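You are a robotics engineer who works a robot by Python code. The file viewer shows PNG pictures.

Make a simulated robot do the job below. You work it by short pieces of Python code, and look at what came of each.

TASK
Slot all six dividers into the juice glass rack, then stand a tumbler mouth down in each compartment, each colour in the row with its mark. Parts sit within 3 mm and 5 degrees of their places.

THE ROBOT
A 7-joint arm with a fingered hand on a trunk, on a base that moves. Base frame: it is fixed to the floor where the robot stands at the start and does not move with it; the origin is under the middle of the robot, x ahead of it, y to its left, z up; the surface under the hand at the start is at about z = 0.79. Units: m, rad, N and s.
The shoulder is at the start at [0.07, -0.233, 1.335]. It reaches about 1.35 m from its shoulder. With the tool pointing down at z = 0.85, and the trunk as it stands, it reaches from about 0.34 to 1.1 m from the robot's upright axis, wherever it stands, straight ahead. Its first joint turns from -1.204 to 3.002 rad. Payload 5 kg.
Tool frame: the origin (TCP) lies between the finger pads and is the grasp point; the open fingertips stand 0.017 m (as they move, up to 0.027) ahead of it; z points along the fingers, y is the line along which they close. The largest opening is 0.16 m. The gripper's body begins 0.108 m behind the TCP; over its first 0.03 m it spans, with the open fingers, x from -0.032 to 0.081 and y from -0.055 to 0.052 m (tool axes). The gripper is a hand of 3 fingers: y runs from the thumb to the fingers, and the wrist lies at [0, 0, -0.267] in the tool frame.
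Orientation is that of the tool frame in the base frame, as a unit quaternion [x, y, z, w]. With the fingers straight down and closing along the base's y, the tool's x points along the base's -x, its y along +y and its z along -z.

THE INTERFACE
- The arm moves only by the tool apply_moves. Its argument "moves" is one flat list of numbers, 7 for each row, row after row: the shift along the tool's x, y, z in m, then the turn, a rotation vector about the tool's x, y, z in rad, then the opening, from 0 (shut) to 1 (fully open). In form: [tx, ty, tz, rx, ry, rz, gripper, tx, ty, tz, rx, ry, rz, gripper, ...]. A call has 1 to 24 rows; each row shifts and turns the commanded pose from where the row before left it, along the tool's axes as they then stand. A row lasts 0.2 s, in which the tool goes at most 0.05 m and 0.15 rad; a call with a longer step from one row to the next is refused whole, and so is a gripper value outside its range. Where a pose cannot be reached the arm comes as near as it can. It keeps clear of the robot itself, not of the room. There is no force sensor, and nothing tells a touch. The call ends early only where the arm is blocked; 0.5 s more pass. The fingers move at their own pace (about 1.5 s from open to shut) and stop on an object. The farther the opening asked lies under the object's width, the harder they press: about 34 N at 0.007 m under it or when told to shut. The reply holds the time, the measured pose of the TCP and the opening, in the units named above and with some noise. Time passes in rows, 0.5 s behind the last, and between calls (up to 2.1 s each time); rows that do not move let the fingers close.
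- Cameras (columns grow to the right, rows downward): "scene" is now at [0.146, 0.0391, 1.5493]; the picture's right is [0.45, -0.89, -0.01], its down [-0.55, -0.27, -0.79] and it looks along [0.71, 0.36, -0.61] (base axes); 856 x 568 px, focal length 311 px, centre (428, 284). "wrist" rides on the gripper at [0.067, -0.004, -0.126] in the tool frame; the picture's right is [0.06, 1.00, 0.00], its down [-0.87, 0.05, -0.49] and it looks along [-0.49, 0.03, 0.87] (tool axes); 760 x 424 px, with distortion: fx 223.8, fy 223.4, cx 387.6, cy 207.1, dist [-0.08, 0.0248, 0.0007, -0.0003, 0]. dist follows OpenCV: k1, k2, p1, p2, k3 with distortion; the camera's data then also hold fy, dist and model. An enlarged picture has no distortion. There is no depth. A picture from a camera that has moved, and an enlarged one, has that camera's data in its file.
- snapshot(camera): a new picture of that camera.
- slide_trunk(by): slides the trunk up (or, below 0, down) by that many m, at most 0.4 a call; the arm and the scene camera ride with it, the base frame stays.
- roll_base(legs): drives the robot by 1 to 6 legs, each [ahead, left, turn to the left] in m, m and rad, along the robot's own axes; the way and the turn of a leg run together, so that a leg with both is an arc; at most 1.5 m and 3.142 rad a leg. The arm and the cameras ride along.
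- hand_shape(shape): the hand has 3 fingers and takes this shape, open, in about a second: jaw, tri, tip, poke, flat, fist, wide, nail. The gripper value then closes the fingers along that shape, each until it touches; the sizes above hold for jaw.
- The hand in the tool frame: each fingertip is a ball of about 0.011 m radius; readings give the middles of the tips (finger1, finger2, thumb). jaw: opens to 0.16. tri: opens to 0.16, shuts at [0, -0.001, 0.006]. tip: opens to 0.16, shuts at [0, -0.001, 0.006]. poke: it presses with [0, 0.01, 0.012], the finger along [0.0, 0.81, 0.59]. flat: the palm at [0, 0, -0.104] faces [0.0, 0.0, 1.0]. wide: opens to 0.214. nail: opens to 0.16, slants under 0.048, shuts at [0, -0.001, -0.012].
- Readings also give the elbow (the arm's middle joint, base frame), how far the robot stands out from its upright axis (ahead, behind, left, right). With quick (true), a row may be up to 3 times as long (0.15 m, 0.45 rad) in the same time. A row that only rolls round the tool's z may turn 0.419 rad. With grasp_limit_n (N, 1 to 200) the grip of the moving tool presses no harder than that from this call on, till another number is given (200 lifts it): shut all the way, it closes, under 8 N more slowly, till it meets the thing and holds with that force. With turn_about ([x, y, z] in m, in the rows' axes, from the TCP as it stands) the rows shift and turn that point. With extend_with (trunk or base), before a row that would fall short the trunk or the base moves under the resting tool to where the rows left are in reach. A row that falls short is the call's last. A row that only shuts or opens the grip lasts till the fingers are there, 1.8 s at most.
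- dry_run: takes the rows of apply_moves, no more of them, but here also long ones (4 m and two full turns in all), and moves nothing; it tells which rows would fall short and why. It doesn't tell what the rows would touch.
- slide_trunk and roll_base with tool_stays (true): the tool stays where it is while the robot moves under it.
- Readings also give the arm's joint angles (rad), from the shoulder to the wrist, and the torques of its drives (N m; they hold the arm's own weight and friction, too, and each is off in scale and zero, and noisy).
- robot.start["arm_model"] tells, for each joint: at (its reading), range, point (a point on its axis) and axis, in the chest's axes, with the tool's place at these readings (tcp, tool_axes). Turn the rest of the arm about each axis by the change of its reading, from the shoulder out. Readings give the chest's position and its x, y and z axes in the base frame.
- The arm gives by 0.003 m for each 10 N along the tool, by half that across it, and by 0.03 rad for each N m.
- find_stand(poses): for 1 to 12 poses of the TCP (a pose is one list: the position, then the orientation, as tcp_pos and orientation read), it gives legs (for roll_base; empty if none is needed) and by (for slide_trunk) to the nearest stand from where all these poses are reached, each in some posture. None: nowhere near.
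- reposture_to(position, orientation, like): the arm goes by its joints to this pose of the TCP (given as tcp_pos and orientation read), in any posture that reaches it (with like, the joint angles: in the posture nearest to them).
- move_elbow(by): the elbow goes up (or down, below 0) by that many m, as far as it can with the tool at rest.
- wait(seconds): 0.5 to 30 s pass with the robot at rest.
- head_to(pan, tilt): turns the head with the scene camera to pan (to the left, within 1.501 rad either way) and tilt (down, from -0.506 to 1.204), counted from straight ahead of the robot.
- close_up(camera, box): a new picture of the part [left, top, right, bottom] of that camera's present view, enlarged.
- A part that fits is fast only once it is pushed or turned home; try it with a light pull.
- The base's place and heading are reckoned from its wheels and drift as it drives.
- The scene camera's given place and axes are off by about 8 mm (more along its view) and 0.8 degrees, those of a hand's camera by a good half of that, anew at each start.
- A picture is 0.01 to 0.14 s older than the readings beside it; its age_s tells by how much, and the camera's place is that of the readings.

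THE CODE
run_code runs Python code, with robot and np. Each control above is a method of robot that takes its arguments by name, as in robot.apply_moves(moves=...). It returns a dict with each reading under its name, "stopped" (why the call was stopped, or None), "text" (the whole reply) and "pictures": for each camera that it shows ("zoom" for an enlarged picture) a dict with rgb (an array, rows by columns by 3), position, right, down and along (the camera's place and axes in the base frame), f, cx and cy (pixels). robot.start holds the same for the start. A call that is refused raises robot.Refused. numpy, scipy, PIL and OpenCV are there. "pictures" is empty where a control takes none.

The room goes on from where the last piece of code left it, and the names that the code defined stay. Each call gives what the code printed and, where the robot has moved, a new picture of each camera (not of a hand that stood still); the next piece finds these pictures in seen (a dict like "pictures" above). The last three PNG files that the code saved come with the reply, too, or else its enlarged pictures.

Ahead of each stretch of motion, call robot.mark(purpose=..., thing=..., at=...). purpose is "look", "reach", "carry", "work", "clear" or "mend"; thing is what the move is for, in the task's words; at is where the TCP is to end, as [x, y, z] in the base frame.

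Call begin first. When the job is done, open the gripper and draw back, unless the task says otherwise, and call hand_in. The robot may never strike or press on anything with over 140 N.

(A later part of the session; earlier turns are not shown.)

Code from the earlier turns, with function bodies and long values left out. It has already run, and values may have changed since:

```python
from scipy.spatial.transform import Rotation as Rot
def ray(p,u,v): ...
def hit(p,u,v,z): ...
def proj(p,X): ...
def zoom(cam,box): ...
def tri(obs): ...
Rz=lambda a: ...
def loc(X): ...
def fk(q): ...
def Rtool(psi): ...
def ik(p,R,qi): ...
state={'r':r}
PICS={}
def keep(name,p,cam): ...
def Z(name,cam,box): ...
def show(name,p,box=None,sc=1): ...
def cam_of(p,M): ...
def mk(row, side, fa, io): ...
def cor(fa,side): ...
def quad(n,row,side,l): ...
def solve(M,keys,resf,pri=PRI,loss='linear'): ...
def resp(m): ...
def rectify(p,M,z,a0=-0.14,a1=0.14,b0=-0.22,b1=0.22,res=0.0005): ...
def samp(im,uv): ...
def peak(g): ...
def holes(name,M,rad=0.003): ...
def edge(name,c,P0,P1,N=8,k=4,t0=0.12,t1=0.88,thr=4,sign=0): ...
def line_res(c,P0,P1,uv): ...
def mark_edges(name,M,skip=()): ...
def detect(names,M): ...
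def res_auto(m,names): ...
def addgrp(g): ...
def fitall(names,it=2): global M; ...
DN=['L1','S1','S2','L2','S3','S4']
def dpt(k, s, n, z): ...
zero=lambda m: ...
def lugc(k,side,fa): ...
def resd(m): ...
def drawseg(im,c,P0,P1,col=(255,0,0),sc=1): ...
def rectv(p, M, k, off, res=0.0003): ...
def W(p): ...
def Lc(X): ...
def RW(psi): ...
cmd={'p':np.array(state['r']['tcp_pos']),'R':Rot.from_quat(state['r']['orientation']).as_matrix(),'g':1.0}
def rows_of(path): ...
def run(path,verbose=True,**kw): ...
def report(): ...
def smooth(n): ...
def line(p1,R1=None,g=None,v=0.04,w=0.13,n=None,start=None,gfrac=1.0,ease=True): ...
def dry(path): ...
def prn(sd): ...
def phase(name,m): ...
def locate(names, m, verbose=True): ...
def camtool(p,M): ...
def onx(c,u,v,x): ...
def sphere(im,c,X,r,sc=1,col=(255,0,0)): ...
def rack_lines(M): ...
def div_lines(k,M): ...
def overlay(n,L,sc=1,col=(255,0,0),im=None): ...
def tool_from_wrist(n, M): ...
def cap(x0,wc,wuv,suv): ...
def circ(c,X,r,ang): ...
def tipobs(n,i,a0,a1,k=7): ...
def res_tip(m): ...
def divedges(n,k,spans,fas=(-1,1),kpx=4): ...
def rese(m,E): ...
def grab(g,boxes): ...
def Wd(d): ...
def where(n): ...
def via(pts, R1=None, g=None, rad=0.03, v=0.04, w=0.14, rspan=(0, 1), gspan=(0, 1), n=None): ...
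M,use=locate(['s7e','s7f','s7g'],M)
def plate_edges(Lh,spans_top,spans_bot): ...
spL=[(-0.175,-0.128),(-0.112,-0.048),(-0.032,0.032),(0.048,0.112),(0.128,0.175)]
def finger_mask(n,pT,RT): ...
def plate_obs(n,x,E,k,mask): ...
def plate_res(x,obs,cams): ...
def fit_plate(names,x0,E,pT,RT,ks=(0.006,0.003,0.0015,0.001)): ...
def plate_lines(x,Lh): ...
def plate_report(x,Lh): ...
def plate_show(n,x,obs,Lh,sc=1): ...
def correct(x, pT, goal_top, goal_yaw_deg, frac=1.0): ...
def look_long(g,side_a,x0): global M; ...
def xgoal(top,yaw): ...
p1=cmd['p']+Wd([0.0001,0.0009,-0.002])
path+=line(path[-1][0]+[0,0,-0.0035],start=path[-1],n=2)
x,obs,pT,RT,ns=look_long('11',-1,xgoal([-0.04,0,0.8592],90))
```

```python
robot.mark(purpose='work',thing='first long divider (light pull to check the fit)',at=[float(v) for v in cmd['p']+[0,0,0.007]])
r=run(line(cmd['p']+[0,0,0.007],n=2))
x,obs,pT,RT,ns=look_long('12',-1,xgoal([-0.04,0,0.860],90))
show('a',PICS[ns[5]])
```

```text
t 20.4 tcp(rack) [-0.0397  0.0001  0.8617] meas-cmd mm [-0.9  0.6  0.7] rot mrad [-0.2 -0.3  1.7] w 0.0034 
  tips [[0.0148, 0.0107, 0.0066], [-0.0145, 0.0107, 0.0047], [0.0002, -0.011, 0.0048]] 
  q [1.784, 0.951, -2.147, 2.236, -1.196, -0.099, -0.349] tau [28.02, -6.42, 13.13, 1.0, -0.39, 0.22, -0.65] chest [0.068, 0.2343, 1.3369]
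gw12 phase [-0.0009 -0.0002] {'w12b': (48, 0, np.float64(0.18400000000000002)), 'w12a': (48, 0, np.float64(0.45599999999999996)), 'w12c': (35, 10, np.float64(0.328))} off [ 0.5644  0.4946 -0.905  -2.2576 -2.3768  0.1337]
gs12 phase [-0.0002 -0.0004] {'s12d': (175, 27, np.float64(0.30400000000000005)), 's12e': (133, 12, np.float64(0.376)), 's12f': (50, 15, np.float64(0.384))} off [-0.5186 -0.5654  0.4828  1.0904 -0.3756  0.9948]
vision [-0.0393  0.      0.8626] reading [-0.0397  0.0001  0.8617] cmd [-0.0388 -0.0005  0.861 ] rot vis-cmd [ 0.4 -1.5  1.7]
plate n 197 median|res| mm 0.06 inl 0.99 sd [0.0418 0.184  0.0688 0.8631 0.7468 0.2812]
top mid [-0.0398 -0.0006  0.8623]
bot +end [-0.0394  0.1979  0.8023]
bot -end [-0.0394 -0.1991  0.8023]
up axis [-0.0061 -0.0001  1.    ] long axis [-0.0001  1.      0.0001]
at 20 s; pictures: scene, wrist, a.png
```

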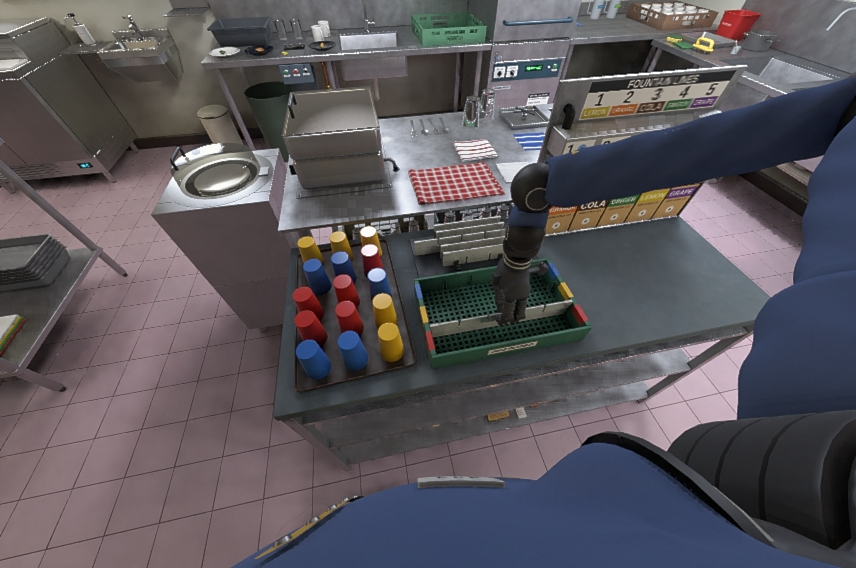

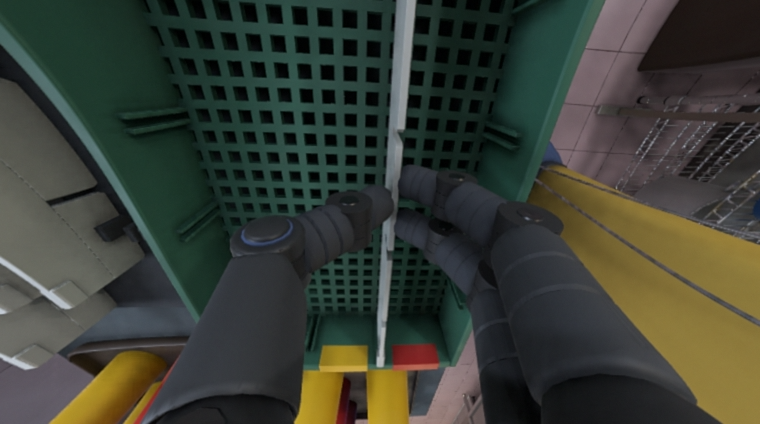

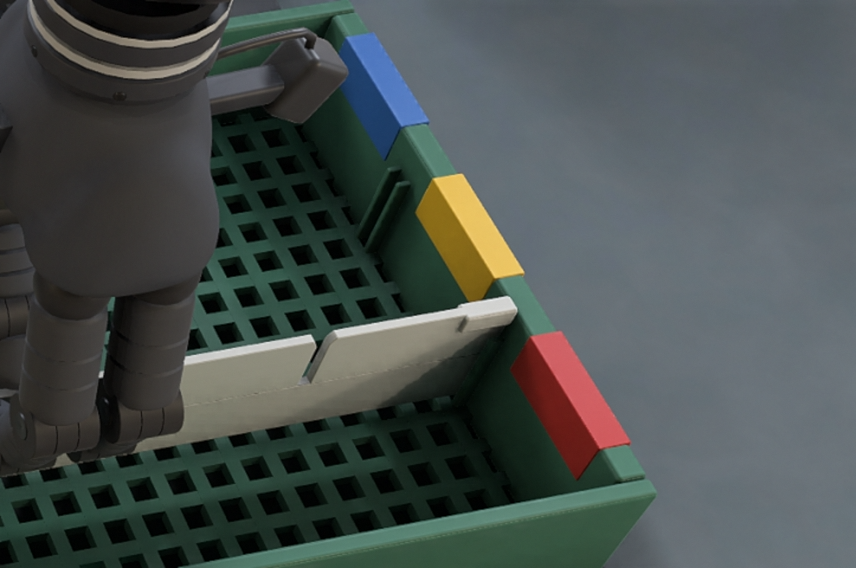

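```python
robot.mark(purpose='work',thing='first long divider (press home)',at=[float(v) for v in cmd['p']+[0,0,-0.007]])
r=run(line(cmd['p']+Wd([-0.0003,0.0004,-0.007]),n=2))
robot.mark(purpose='clear',thing='first long divider',at=[float(v) for v in cmd['p']+[0,0,0.04]])
r=run([(cmd['p']+[0,0,0.002],cmd['R'],0.013/0.16)]*2)
Rg=cmd['R'].copy()
tg=W([M['L2a']+0.002,M['L2b']+0.0002,0.873])
robot.mark(purpose='reach',thing='second long divider',at=[float(v) for v in W([M['L2a'],M['L2b'],0.86])])
p0=cmd['p'].copy(); top=0.915
path=via([np.r_[p0[:2],top],np.r_[tg[:2],top],tg],rad=[0.04,0.03],v=0.045)
path=[(p,R,(0.013 if i<len(path)//2 else 0.008)/0.16) for i,(p,R,g) in enumerate(path)]
r=run(path)
ns=grab('13',[('wrist',[320,150,470,250]),('wrist',[520,0,760,230]),('wrist',[280,270,560,400]),('wrist',[250,0,520,150]),('scene',[410,255,600,381])])
show('a',PICS['w13a'],sc=2); show('b',np.vstack([PICS['w13b']['rgb'],PICS['w13c']['rgb']])); show('c',PICS['s13e'])
```

```text
t 20.9 tcp(rack) [-0.0403  0.      0.858 ] meas-cmd mm [-1.2  0.1  4. ] rot mrad [-0.2 -0.3  1.7] w 0.0035 
  tips [[0.0146, 0.0111, 0.0053], [-0.0145, 0.0107, 0.0047], [0.0002, -0.011, 0.0048]] 
  q [1.777, 0.951, -2.147, 2.234, -1.19, -0.106, -0.353] tau [25.38, -4.58, 11.95, 0.62, -0.83, 0.27, -0.66] chest [0.0677, 0.2346, 1.3372]
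t 21.8 tcp(rack) [-0.0408  0.0016  0.8572] meas-cmd mm [-1.7  1.7  1.2] rot mrad [0.3 2.6 0.6] w 0.0112 
  tips [[0.015, 0.0148, 0.0061], [-0.0151, 0.0148, 0.0058], [0.0002, -0.0141, 0.0035]] 
  q [1.775, 0.949, -2.149, 2.232, -1.19, -0.106, -0.353] tau [27.63, -5.71, 13.51, 1.94, -0.15, 0.16, -0.67] chest [0.0681, 0.2342, 1.3369]
t 24.7 tcp(rack) [ 0.2815 -0.0126  0.8751] meas-cmd mm [-1.2  3.8  2.1] rot mrad [0.3 2.6 0.6] w 0.009 
  tips [[0.0151, 0.0134, 0.0059], [-0.0148, 0.0139, 0.0055], [0.0003, -0.0153, 0.0056]] 
  q [1.749, 0.623, -2.11, 1.424, -1.194, 0.237, -0.775] tau [40.42, -3.62, 15.07, -2.9, -0.1, 0.22, -0.68] chest [0.0703, 0.2338, 1.3327]
at 25 s; pictures: scene, wrist, a.png, b.png, c.png
```

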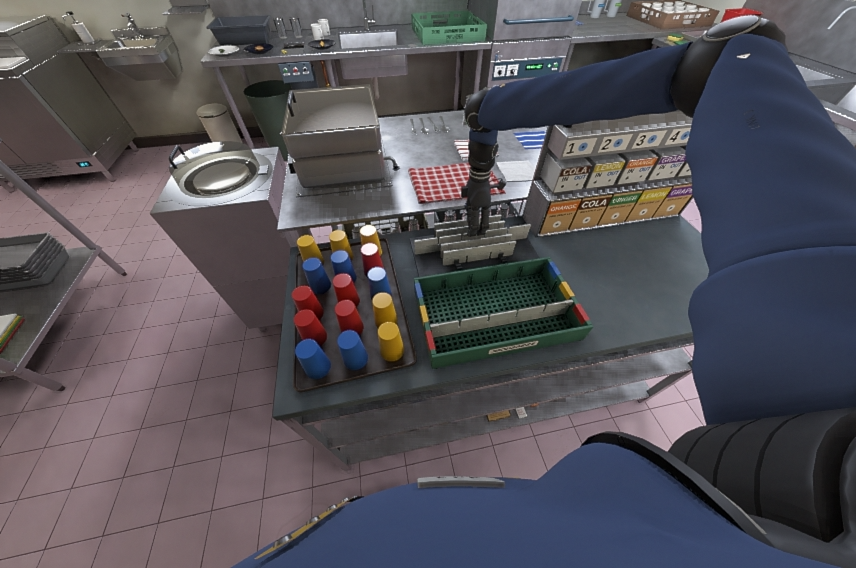

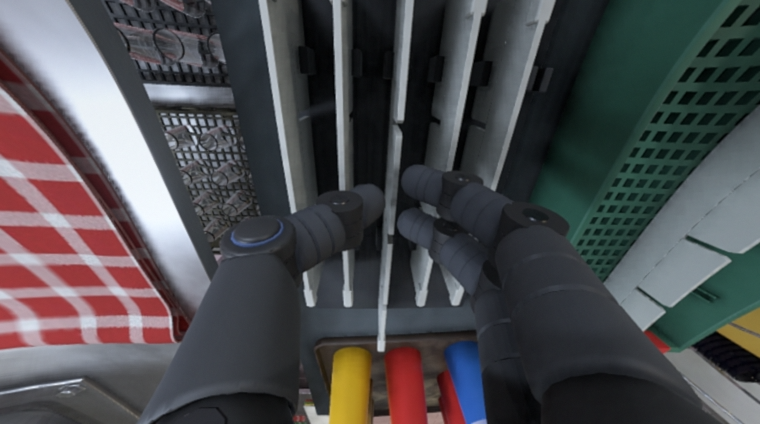

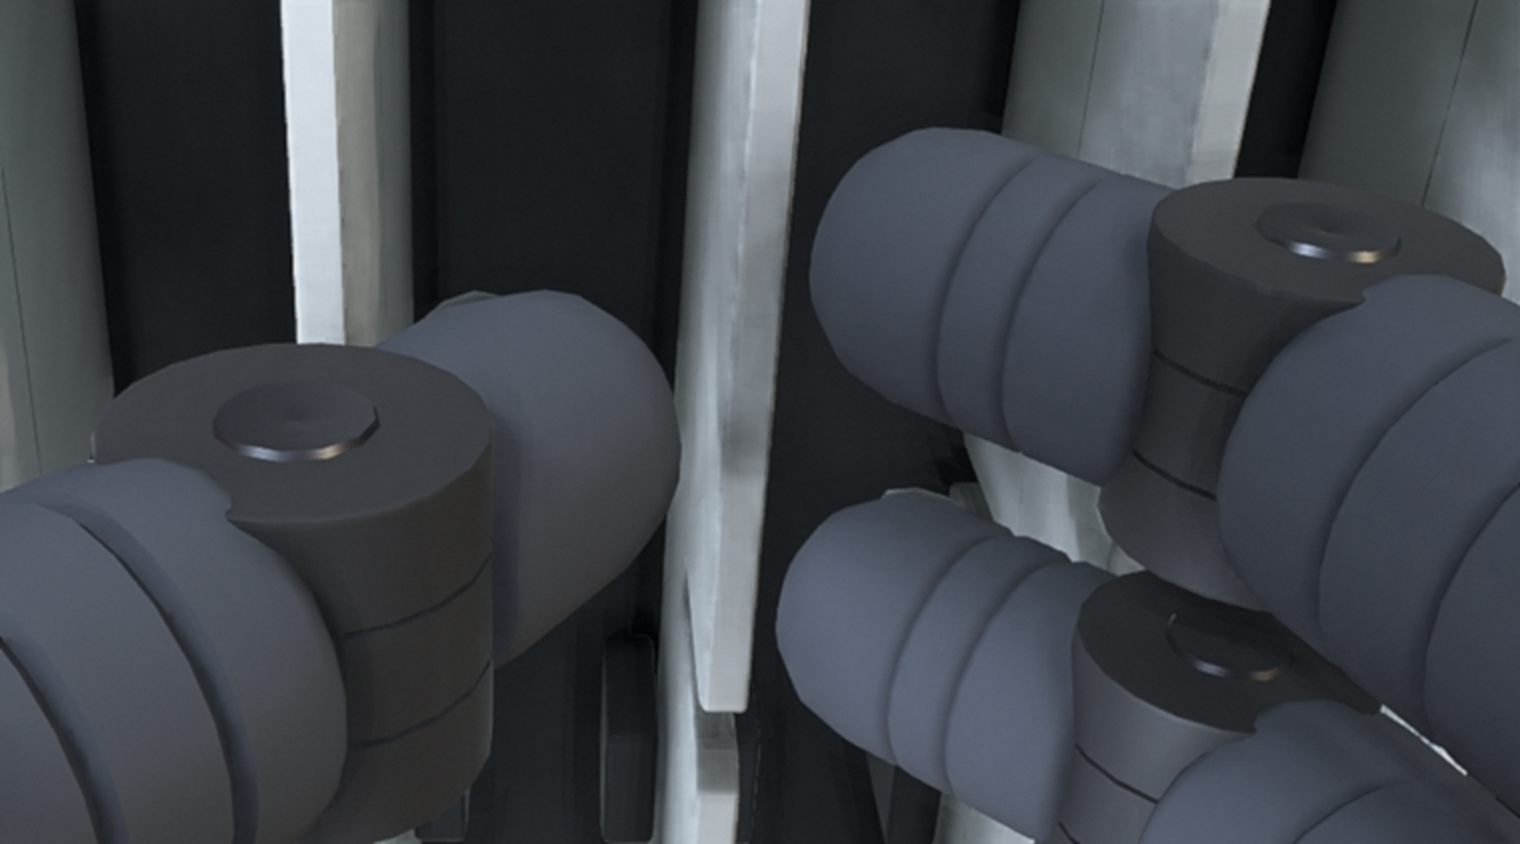

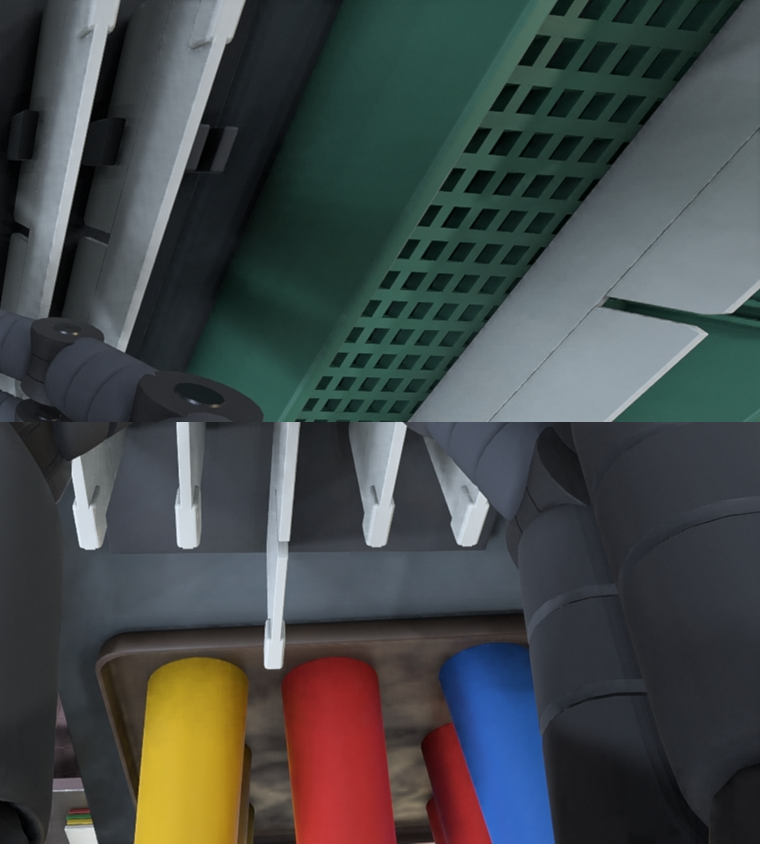

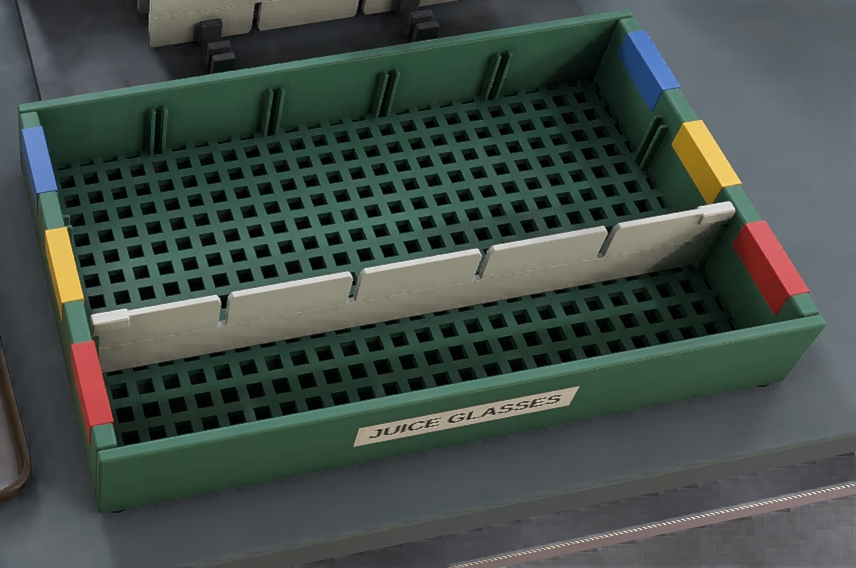

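```python
def locate_div(names,ks,kmm=(0.0018,0.001,0.0008)):
    global M
    g=PICS[names[0]]['grp']; gk=[f'{g}_{i}' for i in range(6)]; [M.setdefault(k,0.) for k in gk]
    for kk in kmm:
        pT,RT=tool_from_wrist(names[0],M); E=[]
        for n in names:
            c=cam_of(PICS[n],M); mask=finger_mask(n,pT,RT)
            for k in ks:
                sp=spL if k[0]=='L' else [(-0.095,-0.05),(-0.05,0),(0,0.05),(0.05,0.095)]
                segs=[(dpt(k,lambda m,L,s=s0_:s,lambda m,fa=fa:fa*m['td'],zero),dpt(k,lambda m,L,s=s1_:s,lambda m,fa=fa:fa*m['td'],zero),6,kk) for s0_,s1_ in sp for fa in(-1,1)]
                segs.append((dpt(k,lambda m,L:L-0.0003,lambda m:-0.002,zero),dpt(k,lambda m,L:L-0.0003,lambda m:0.002,zero),2,kk*1.5))
                for f0,f1,N,kq in segs:
                    dep=((f0(M)+f1(M))/2-c['position'])@c['along']
                    if dep<0.04: continue
                    uv=edge(n,c,f0(M),f1(M),N=N,k=int(np.ceil(kq*c['f']/dep)),thr=7)
                    uv=np.array([u for u in uv if not mask[int(u[1]),int(u[0])]]).reshape(-1,2)
                    if len(uv): E.append((n,f0,f1,uv))
        M,sd,s=solve(M,gk,lambda m:np.arcsinh(rese(m,E)/0.7),pri={k:(0.0015 if i<3 else 0.002) for i,k in enumerate(gk)})
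    e=rese(M,E); print(g,len(e),'med px',np.median(np.abs(e)).round(2),'off',np.array([M[k] for k in gk])*1000)
locate_div(['w13a','w13b','w13c','w13d'],DN[1:])
pT,RT=where('w13a')
L=sum([div_lines(k,M) for k in DN[1:]],[])
show('a',np.vstack([overlay(n,L) for n in('w13d','w13a','w13c')]))
print('tips',[pT+RT@np.array(t) for t in state['r']['fingertips']],'L2',M['L2a'],M['L2b'],M['zd'])
```

```text
gw13 171 med px 0.27 off [ 1.2998  0.3363 -0.0412 -0.8486  0.7255 -0.1639]
vision [ 0.2823 -0.0127  0.8748] reading [ 0.2815 -0.0126  0.8751] cmd [ 0.2827 -0.0164  0.873 ] rot vis-cmd [0.4 3.1 1.8]
tips [array([ 0.2686, -0.0278,  0.8696]), array([0.2681, 0.0021, 0.87  ]), array([ 0.2973, -0.0129,  0.8684])] L2 0.28073016138794077 -0.01662400651974897 0.859242872783552
at 25 s; pictures: a.png
```

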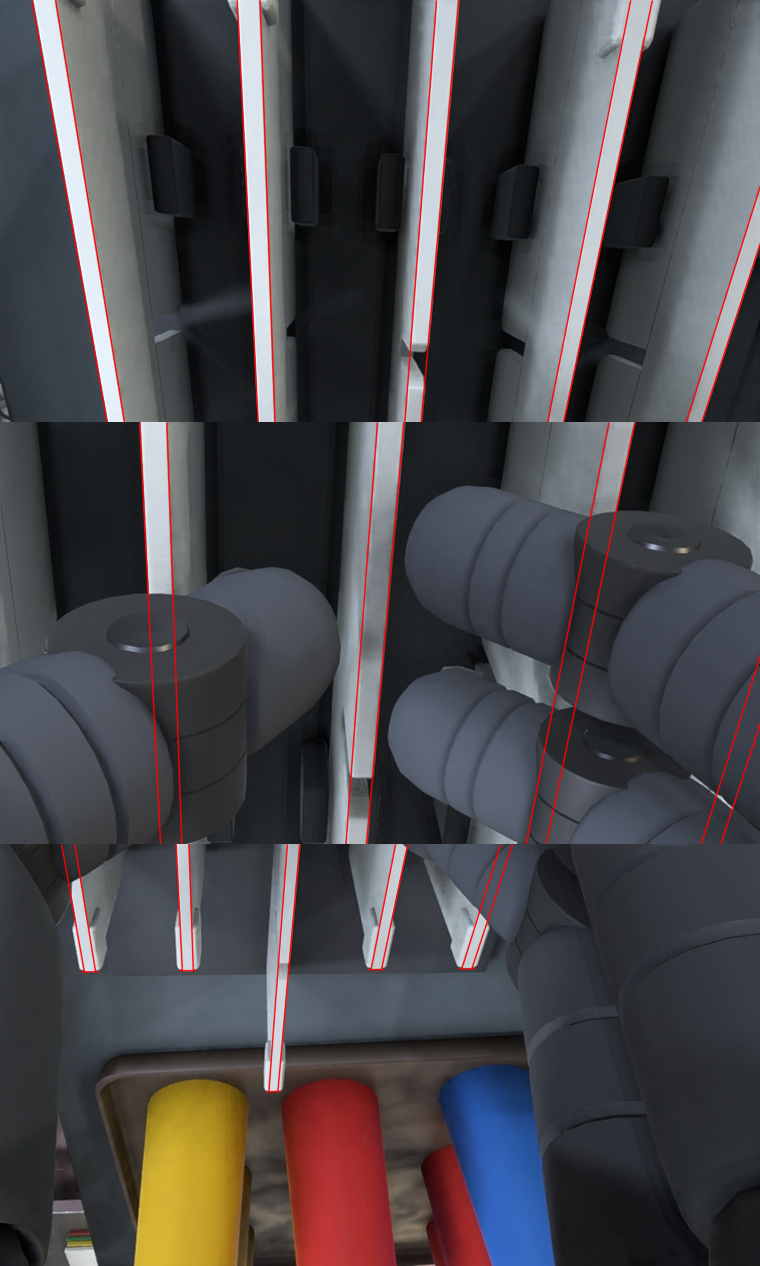

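```python
p1=cmd['p']+Wd([-0.0012,-0.0035,-0.006]); R_=cmd['R']
path=[(p1,R_,0.008/0.16),(p1+[0,0,-0.006],R_,0.008/0.16),(p1+[0,0,-0.009],R_,0.0045/0.16),(p1+[0,0,-0.0105],R_,0.0045/0.16),(p1+[0,0,-0.0105],R_,0.0045/0.16),(p1+[0,0,-0.0105],R_,0.0)]
r=run(path,grasp_limit_n=15)
ns=grab('14',[('wrist',[320,150,470,250]),('wrist',[280,270,560,400]),('wrist',[250,0,520,150])])
locate_div(ns,['S1','S2','S3','S4']); pT,RT=where(ns[0])
print('tips',[pT+RT@np.array(t) for t in state['r']['fingertips']])
show('a',np.vstack([overlay(n,L) for n in(ns[2],ns[0],ns[1])]))
```

```text
t 26.4 tcp(rack) [ 0.2819 -0.019   0.857 ] meas-cmd mm [0.4 0.9 0.5] rot mrad [0.3 2.6 0.6] w 0.0019 
  tips [[0.0146, 0.0101, 0.0053], [-0.0144, 0.0102, 0.0063], [0.0001, -0.0112, 0.004]] 
  q [1.733, 0.623, -2.128, 1.415, -1.168, 0.23, -0.778] tau [40.64, -2.75, 15.04, -3.46, -0.23, 0.18, -0.7] chest [0.0705, 0.2354, 1.3338]
gw14 77 med px 0.31 off [-0.0163 -0.4291 -0.3215 -0.6204 -0.5446 -0.0551]
vision [ 0.2816 -0.0183  0.8585] reading [ 0.2819 -0.019   0.857 ] cmd [ 0.2815 -0.0199  0.8565] rot vis-cmd [1.  1.3 1.2]
tips [array([ 0.2713, -0.033 ,  0.8537]), array([ 0.2711, -0.004 ,  0.8528]), array([ 0.2926, -0.0184,  0.8539])]
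at 26 s; pictures: scene, wrist, a.png
```

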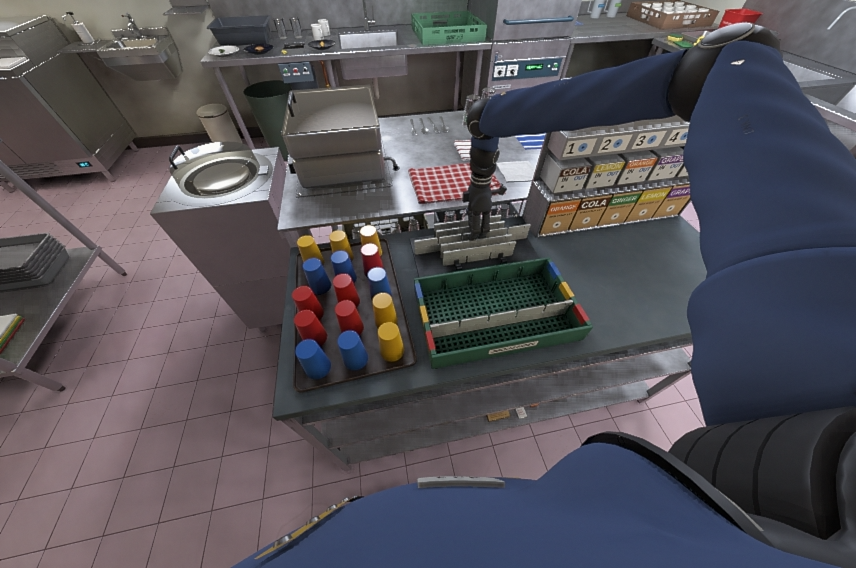

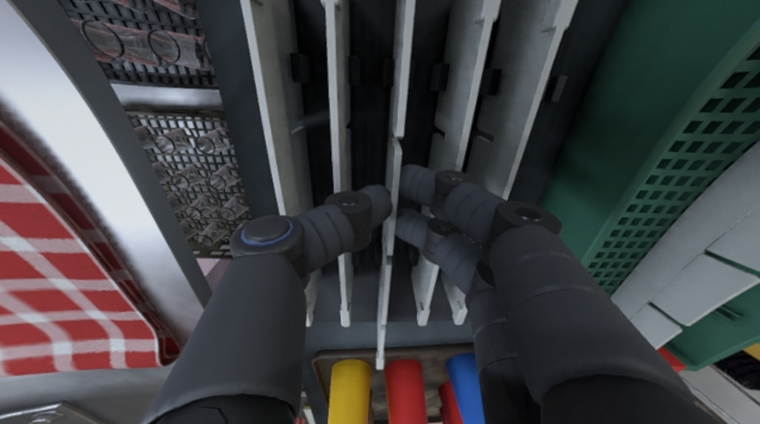

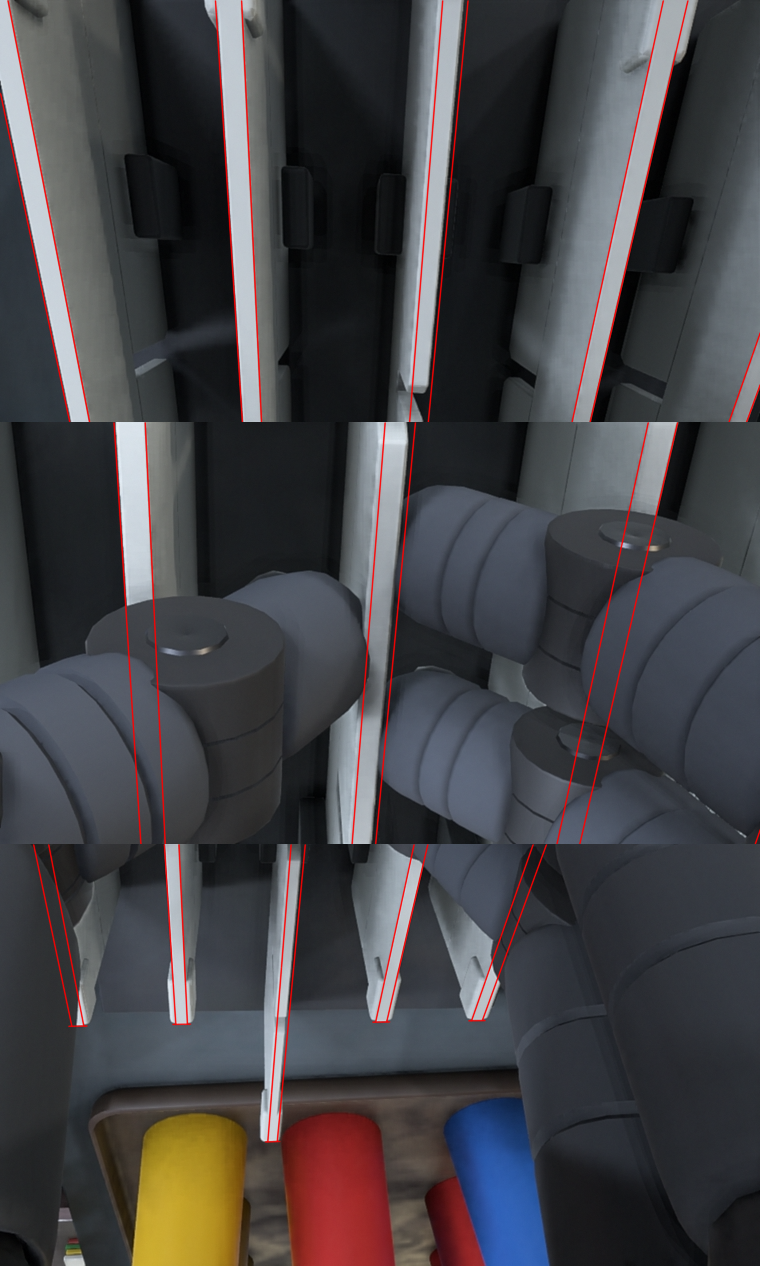

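```python
robot.mark(purpose='carry',thing='second long divider',at=[float(v) for v in W([0.04,-0.002,0.858])])
p0=cmd['p'].copy(); top=0.95
tg=W([0.0408,-0.0028,0.9235])
path=line(p0+Wd([-0.0005,0,0.02]),n=3,ease=False)
c0=dict(cmd); cmd['p']=path[-1][0]
path+=via([np.r_[cmd['p'][:2],top],np.r_[tg[:2],top],tg],rad=[0.02,0.022],v=0.038)
cmd.update(c0); print(len(path)); r=run(path)
x,obs,pT,RT,ns=look_long('15',1,xgoal([0.04,0,0.9255],90))
show('a',np.vstack([plate_show(n,x,obs,0.1985) for n in(ns[0],ns[2])])); show('b',np.vstack([plate_show(n,x,obs,0.1985) for n in ns[4:]]))
```

```text
15
t 29.9 tcp(rack) [ 0.041  -0.0012  0.9247] meas-cmd mm [0.2 1.6 1.2] rot mrad [-3.   0.2 -1. ] w 0.0018 
  tips [[0.0146, 0.0101, 0.0053], [-0.0144, 0.0102, 0.0063], [0.0001, -0.0112, 0.004]] 
  q [1.868, 0.906, -2.087, 2.1, -1.26, 0.059, -0.421] tau [31.02, -7.02, 14.03, -0.61, -0.17, 0.36, -0.7] chest [0.0699, 0.2337, 1.3359]
gw15 phase [-0.0001  0.0002] {'w15b': (31, 0, np.float64(0.288)), 'w15a': (57, 0, np.float64(0.34400000000000003)), 'w15c': (7, 14, np.float64(0.36800000000000005))} off [ 0.9233 -0.1076  1.4922 -0.4297 -0.7365 -0.9881]
gs15 phase [-0.0003 -0.0004] {'s15d': (188, 23, np.float64(0.27999999999999997)), 's15e': (83, 9, np.float64(0.248)), 's15f': (45, 7, np.float64(0.21600000000000003))} off [-1.0386 -1.3546  0.7516  1.7585 -0.6719  1.5904]
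vision [ 0.0411 -0.0018  0.9246] reading [ 0.041  -0.0012  0.9247] cmd [ 0.0408 -0.0028  0.9235] rot vis-cmd [-0.9  0.2  2. ]
plate n 260 median|res| mm 0.05 inl 0.98 sd [0.0373 0.0919 0.0532 0.7366 0.7112 0.2658]
top mid [0.0409 0.0006 0.9255]
bot +end [0.0424 0.1989 0.8648]
bot -end [ 0.0426 -0.1981  0.8663]
up axis [-0.0273  0.0037  0.9996] long axis [-0.0006  1.     -0.0037]
at 30 s; pictures: scene, wrist, a.png, b.png
```

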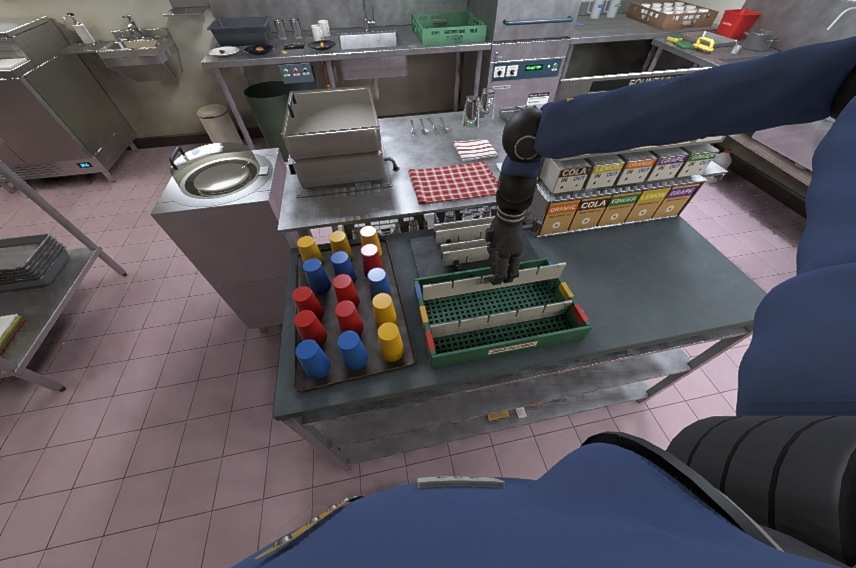

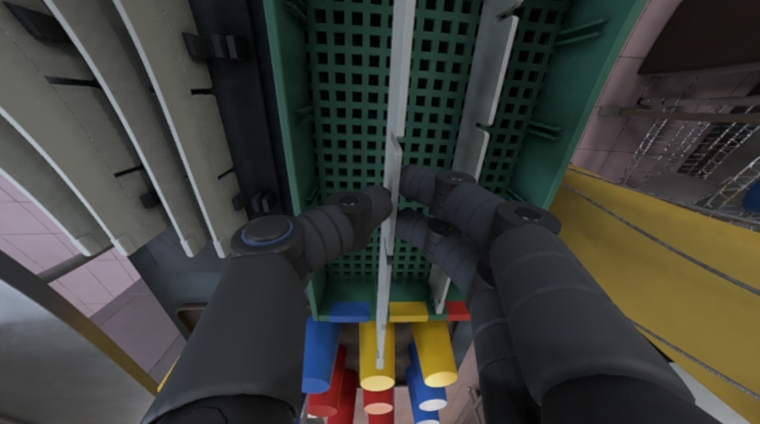

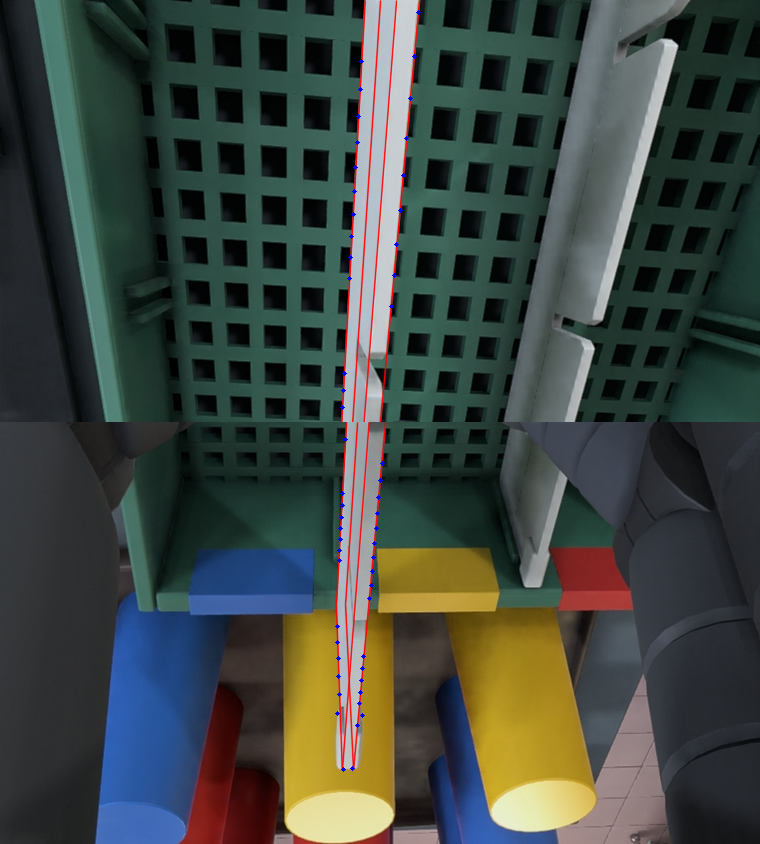

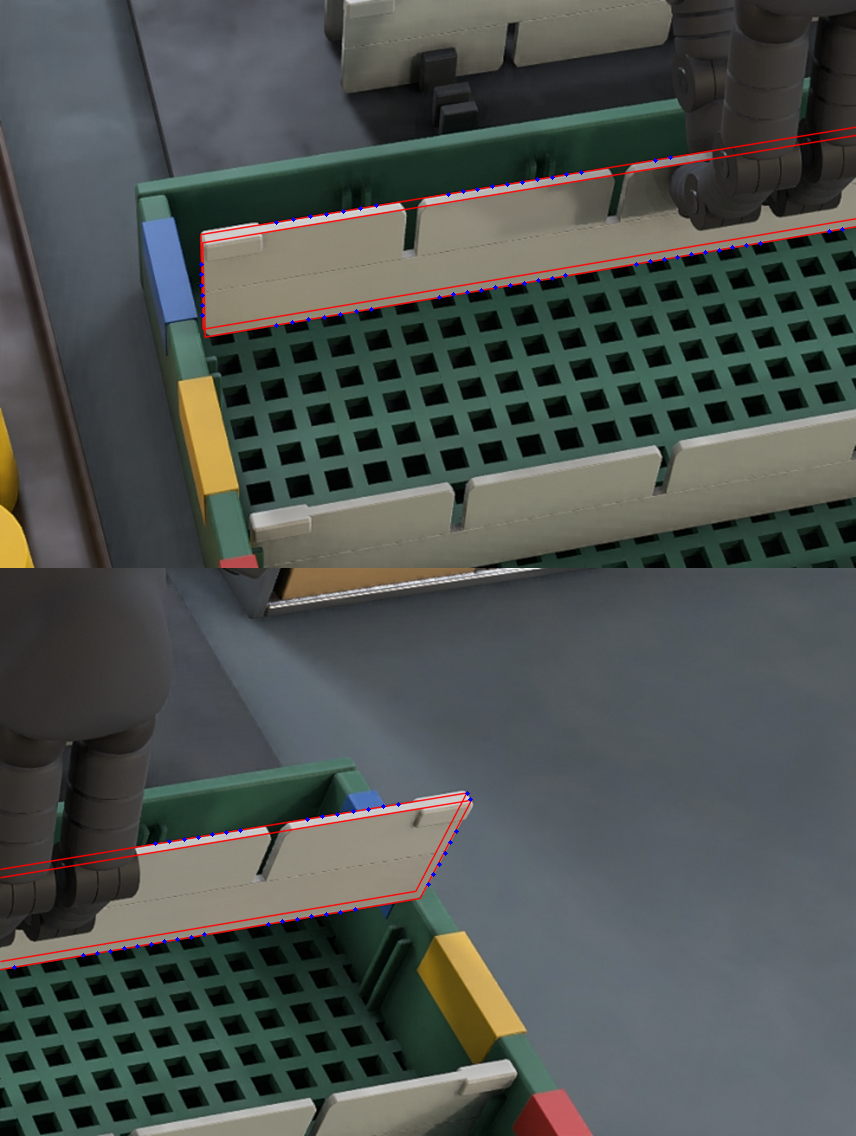

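```python
p1,R1=correct(x,pT,[0.04,-0.0002,0.922],90)
path=line(p1,R1,n=2,ease=False); path+=line(p1+[0,0,-0.011],start=path[-1],n=2)
r=run(path)
x,obs,pT,RT,ns=look_long('16',1,xgoal([0.04,0,0.911],90))
show('a',np.vstack([plate_show(n,x,obs,0.1985) for n in ns[4:]]))
```

```text
t 30.9 tcp(rack) [ 0.0399 -0.0031  0.9098] meas-cmd mm [-0.   0.5  0.8] rot mrad [ 3.9  2.7 -1.8] w 0.0018 
  tips [[0.0146, 0.0101, 0.0053], [-0.0144, 0.0102, 0.0063], [0.0001, -0.0112, 0.004]] 
  q [1.841, 0.901, -2.091, 2.075, -1.253, 0.073, -0.442] tau [30.93, -6.56, 15.17, -0.4, -0.19, 0.23, -0.62] chest [0.0696, 0.2335, 1.3358]
gw16 phase [0.0002 0.0014] {'w16b': (28, 0, np.float64(0.192)), 'w16a': (57, 0, np.float64(0.30400000000000005)), 'w16c': (11, 14, np.float64(0.44000000000000006))} off [ 0.4458 -1.092  -0.5722 -1.1664 -0.9681  0.7167]
gs16 phase [-0.0002 -0.0004] {'s16d': (161, 24, np.float64(0.296)), 's16e': (66, 9, np.float64(0.256)), 's16f': (37, 8, np.float64(0.264))} off [-1.2216 -1.1535  0.7351  1.7132 -0.8078  1.5541]
vision [ 0.0394 -0.0032  0.9098] reading [ 0.0399 -0.0031  0.9098] cmd [ 0.0399 -0.0036  0.909 ] rot vis-cmd [3.1 3.  2.7]
plate n 261 median|res| mm 0.06 inl 0.97 sd [0.0374 0.092  0.0518 0.7289 0.7194 0.2566]
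top mid [ 0.0392 -0.0008  0.9108]
bot +end [0.039  0.1979 0.8515]
bot -end [ 0.0392 -0.1991  0.85  ]
up axis [ 0.0025 -0.0038  1.    ] long axis [-0.0005  1.      0.0038]
at 31 s; pictures: scene, wrist, a.png
```

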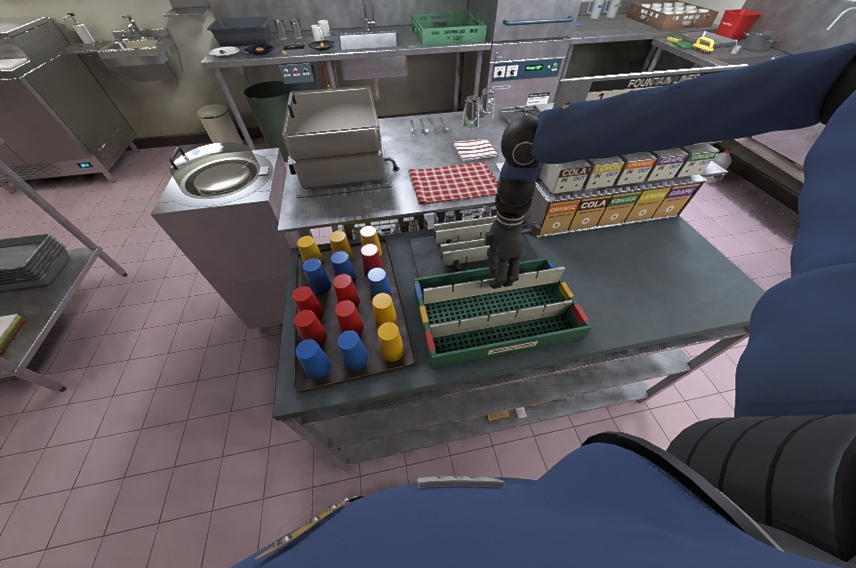

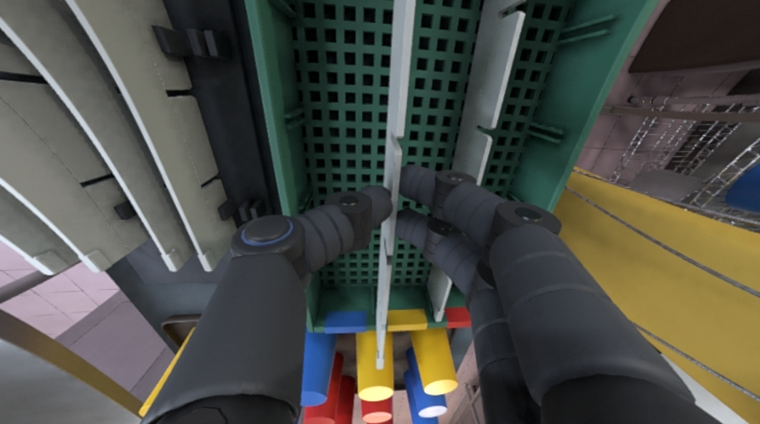

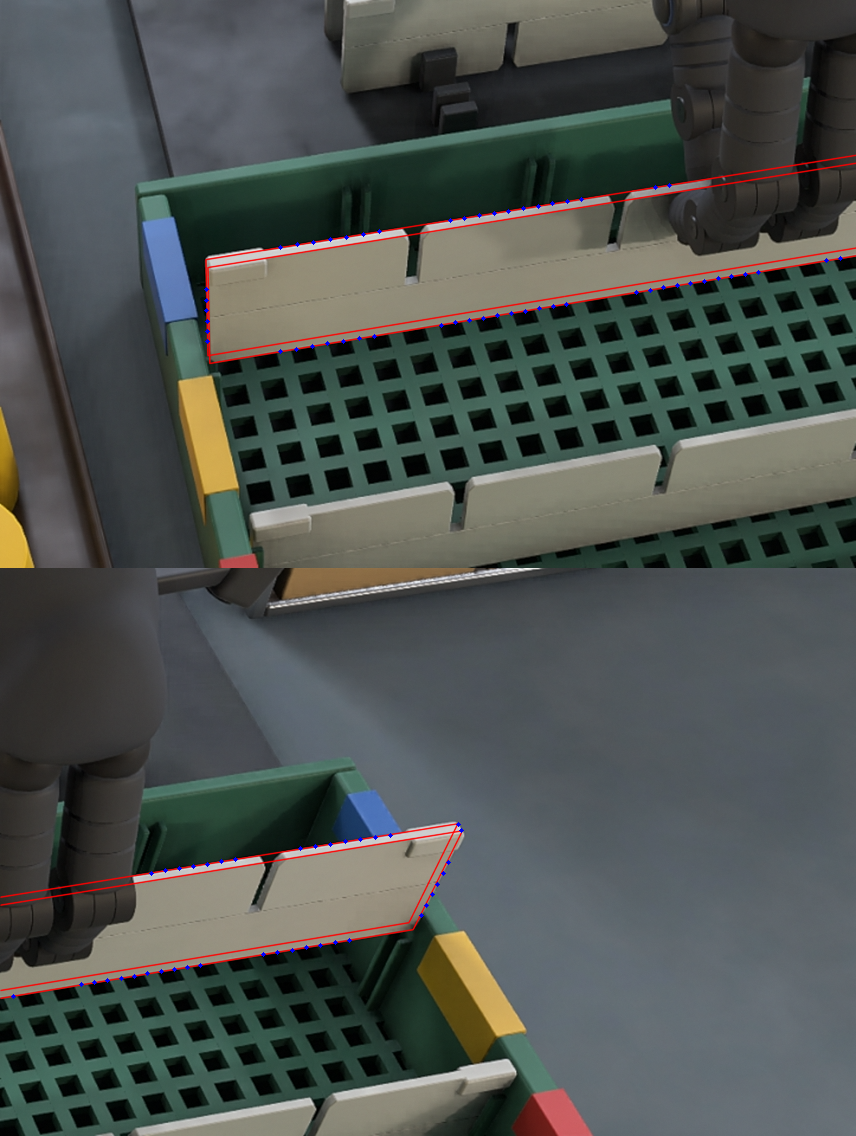

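```python
p1=cmd['p']+Wd([0.0009,0.0005,-0.001]); path=line(p1,n=1); path+=line(p1+[0,0,-0.017],start=path[-1],n=4,ease=False)
r=run(path)
x,obs,pT,RT,ns=look_long('17',1,xgoal([0.04,0,0.893],90))
Rp=Rot.from_rotvec(x[3:]).as_matrix(); ok=abs(x[2]-pT[2]-0.001)<0.001 and abs(Rp[2,0])<0.008 and abs(x[0]-0.04)<0.0015
print('entered',ok)
if ok:
    p1=cmd['p']+Wd([(0.04-x[0])*0.7,-x[1]*0.7-0.0003,-(x[2]-0.8591)-0.003])
    r=run(line(p1,n=5))
    x,obs,pT,RT,ns=look_long('18',1,xgoal([0.04,0,0.8592],90))
show('a',np.vstack([plate_show(n,x,obs,0.1985) for n in ns[4:]]))
```

```text
t 32.2 tcp(rack) [ 0.041  -0.0029  0.9015] meas-cmd mm [ 0.2  0.2 10.5] rot mrad [ 3.5 -0.1  1. ] w 0.0031 
  tips [[0.0146, 0.0101, 0.0053], [-0.015, 0.0112, 0.0058], [-0.0007, -0.0101, 0.0029]] 
  q [1.84, 0.89, -2.108, 2.065, -1.232, 0.065, -0.445] tau [23.37, -8.52, 10.22, -0.9, 1.55, -0.01, -0.7] chest [0.0659, 0.2341, 1.3344]
gw17 phase [0.0003 0.0017] {'w17b': (25, 0, np.float64(0.272)), 'w17a': (51, 0, np.float64(0.2)), 'w17c': (13, 14, np.float64(0.384))} off [ 0.6822 -1.4221  0.8275 -1.4061 -0.668  -0.3341]
gs17 phase [-0.0002 -0.0004] {'s17d': (140, 25, np.float64(0.21600000000000003)), 's17e': (66, 9, np.float64(0.23199999999999998)), 's17f': (37, 9, np.float64(0.17600000000000002))} off [-0.4671 -0.61    0.3737  1.0255 -0.3734  1.1194]
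vision [ 0.0411 -0.002   0.902 ] reading [ 0.041  -0.0029  0.9015] cmd [ 0.0408 -0.0031  0.891 ] rot vis-cmd [ 2.7 -1.3  2.8]
plate n 170 median|res| mm 0.05 inl 0.97 sd [0.0442 0.1411 0.1069 0.9295 1.1958 0.2724]
top mid [ 0.0404 -0.0001  0.9049]
bot +end [0.0411 0.1984 0.8449]
bot -end [ 0.0415 -0.1986  0.845 ]
up axis [-0.016   0.0002  0.9999] long axis [-0.0009  1.     -0.0002]
entered False
at 32 s; pictures: scene, wrist, a.png
```

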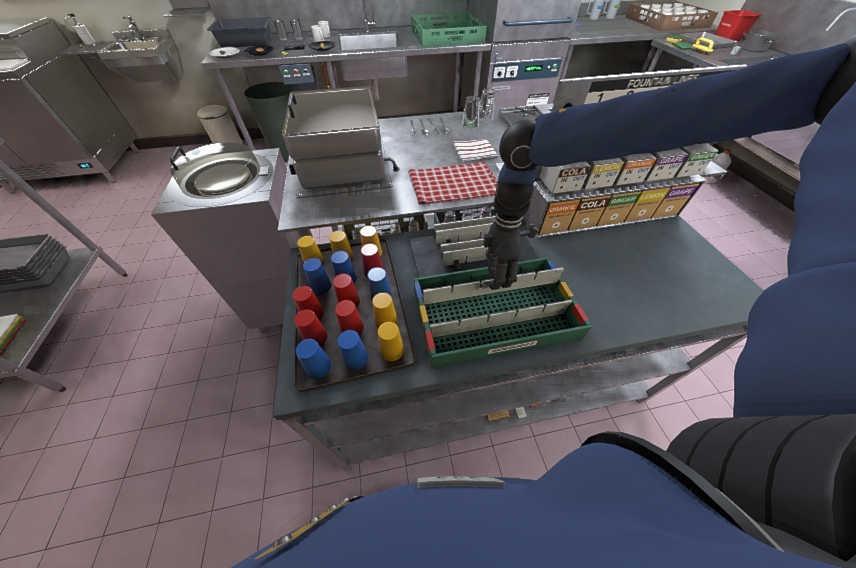

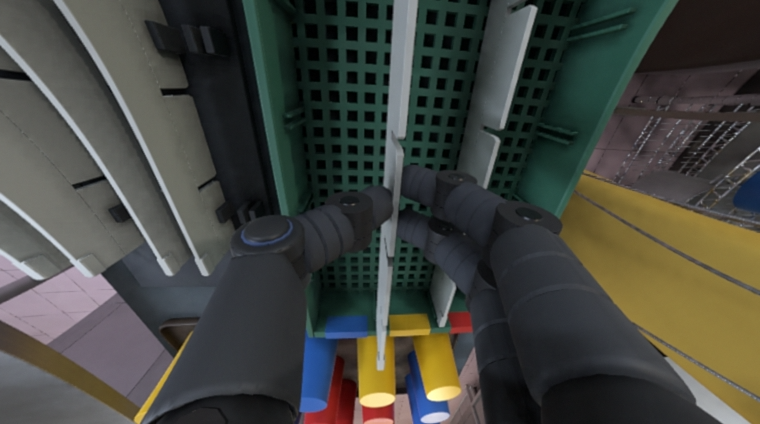

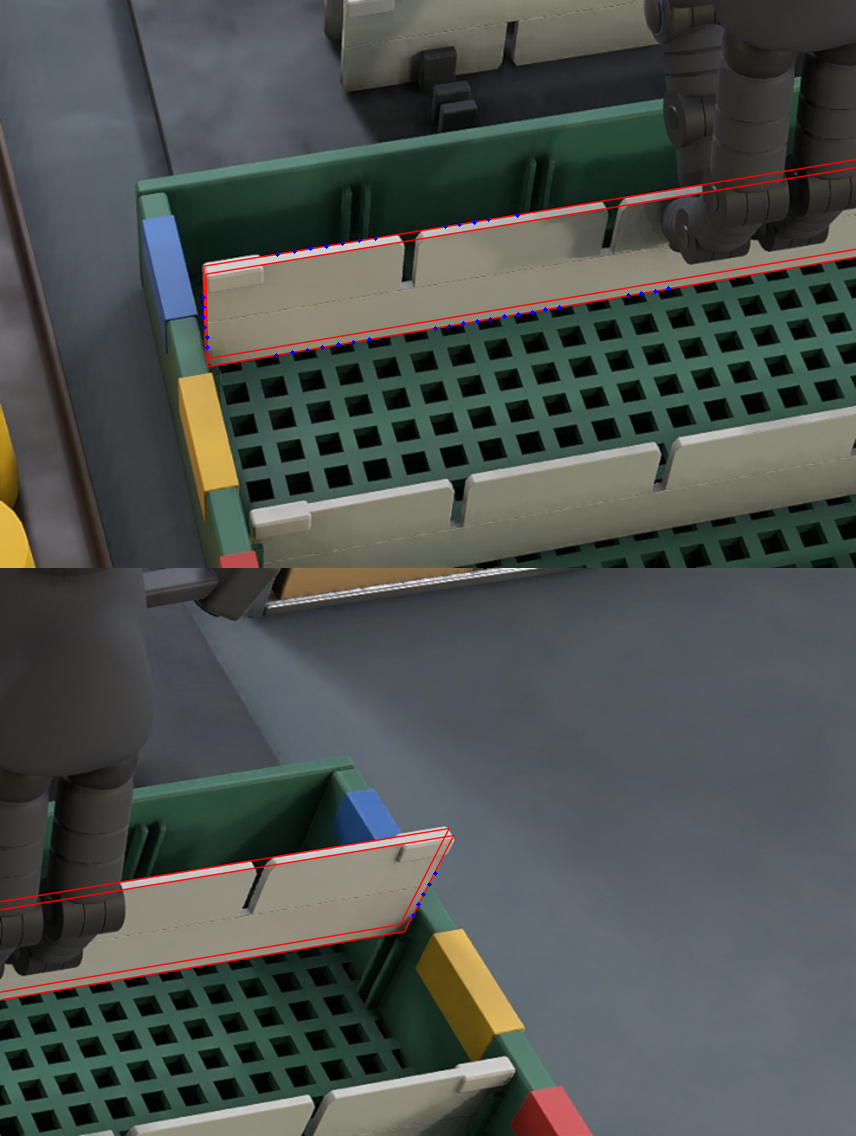

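```python
robot.mark(purpose='mend',thing='second long divider (foot caught on the guide ribs)',at=[float(v) for v in cmd['p']+[0,0,0.014]])
r=run(line(cmd['p']+Wd([-0.0007,0,0.0148]),n=2))
x,obs,pT,RT,ns=look_long('18',1,xgoal([0.04,0,0.908],90))
show('a',np.vstack([plate_show(n,x,obs,0.1985) for n in(ns[0],ns[2])]))
```

```text
t 33.0 tcp(rack) [ 0.038  -0.0013  0.9066] meas-cmd mm [-2.1  1.8  0.8] rot mrad [ 3.5 -0.1  1. ] w 0.0021 
  tips [[0.0151, 0.0107, 0.0061], [-0.015, 0.0112, 0.0058], [0.001, -0.011, 0.0038]] 
  q [1.848, 0.895, -2.101, 2.077, -1.243, 0.072, -0.435] tau [30.36, -7.51, 14.63, -1.32, -0.23, 0.52, -0.74] chest [0.069, 0.2324, 1.3343]
gw18 phase [0.0007 0.0005] {'w18b': (26, 0, np.float64(0.264)), 'w18a': (54, 0, np.float64(0.256)), 'w18c': (9, 14, np.float64(0.44800000000000006))} off [ 0.0316 -0.3791 -0.0229 -0.3612 -1.1893  0.4579]
gs18 phase [-0.0002 -0.0005] {'s18d': (149, 24, np.float64(0.27999999999999997)), 's18e': (65, 9, np.float64(0.24)), 's18f': (37, 8, np.float64(0.192))} off [-0.9062 -0.84    0.4254  1.3406 -0.7289  1.3417]
vision [ 0.039  -0.0009  0.9077] reading [ 0.038  -0.0013  0.9066] cmd [ 0.0401 -0.0031  0.9058] rot vis-cmd [3.2 0.4 2.2]
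plate n 259 median|res| mm 0.06 inl 0.97 sd [0.0374 0.1105 0.052  0.7372 0.7124 0.2553]
top mid [0.0383 0.0014 0.9094]
bot +end [0.0394 0.1996 0.8485]
bot -end [ 0.0392 -0.1974  0.8505]
up axis [-0.0167  0.005   0.9998] long axis [ 0.0005  1.     -0.005 ]
at 33 s; pictures: scene, wrist, a.png
```

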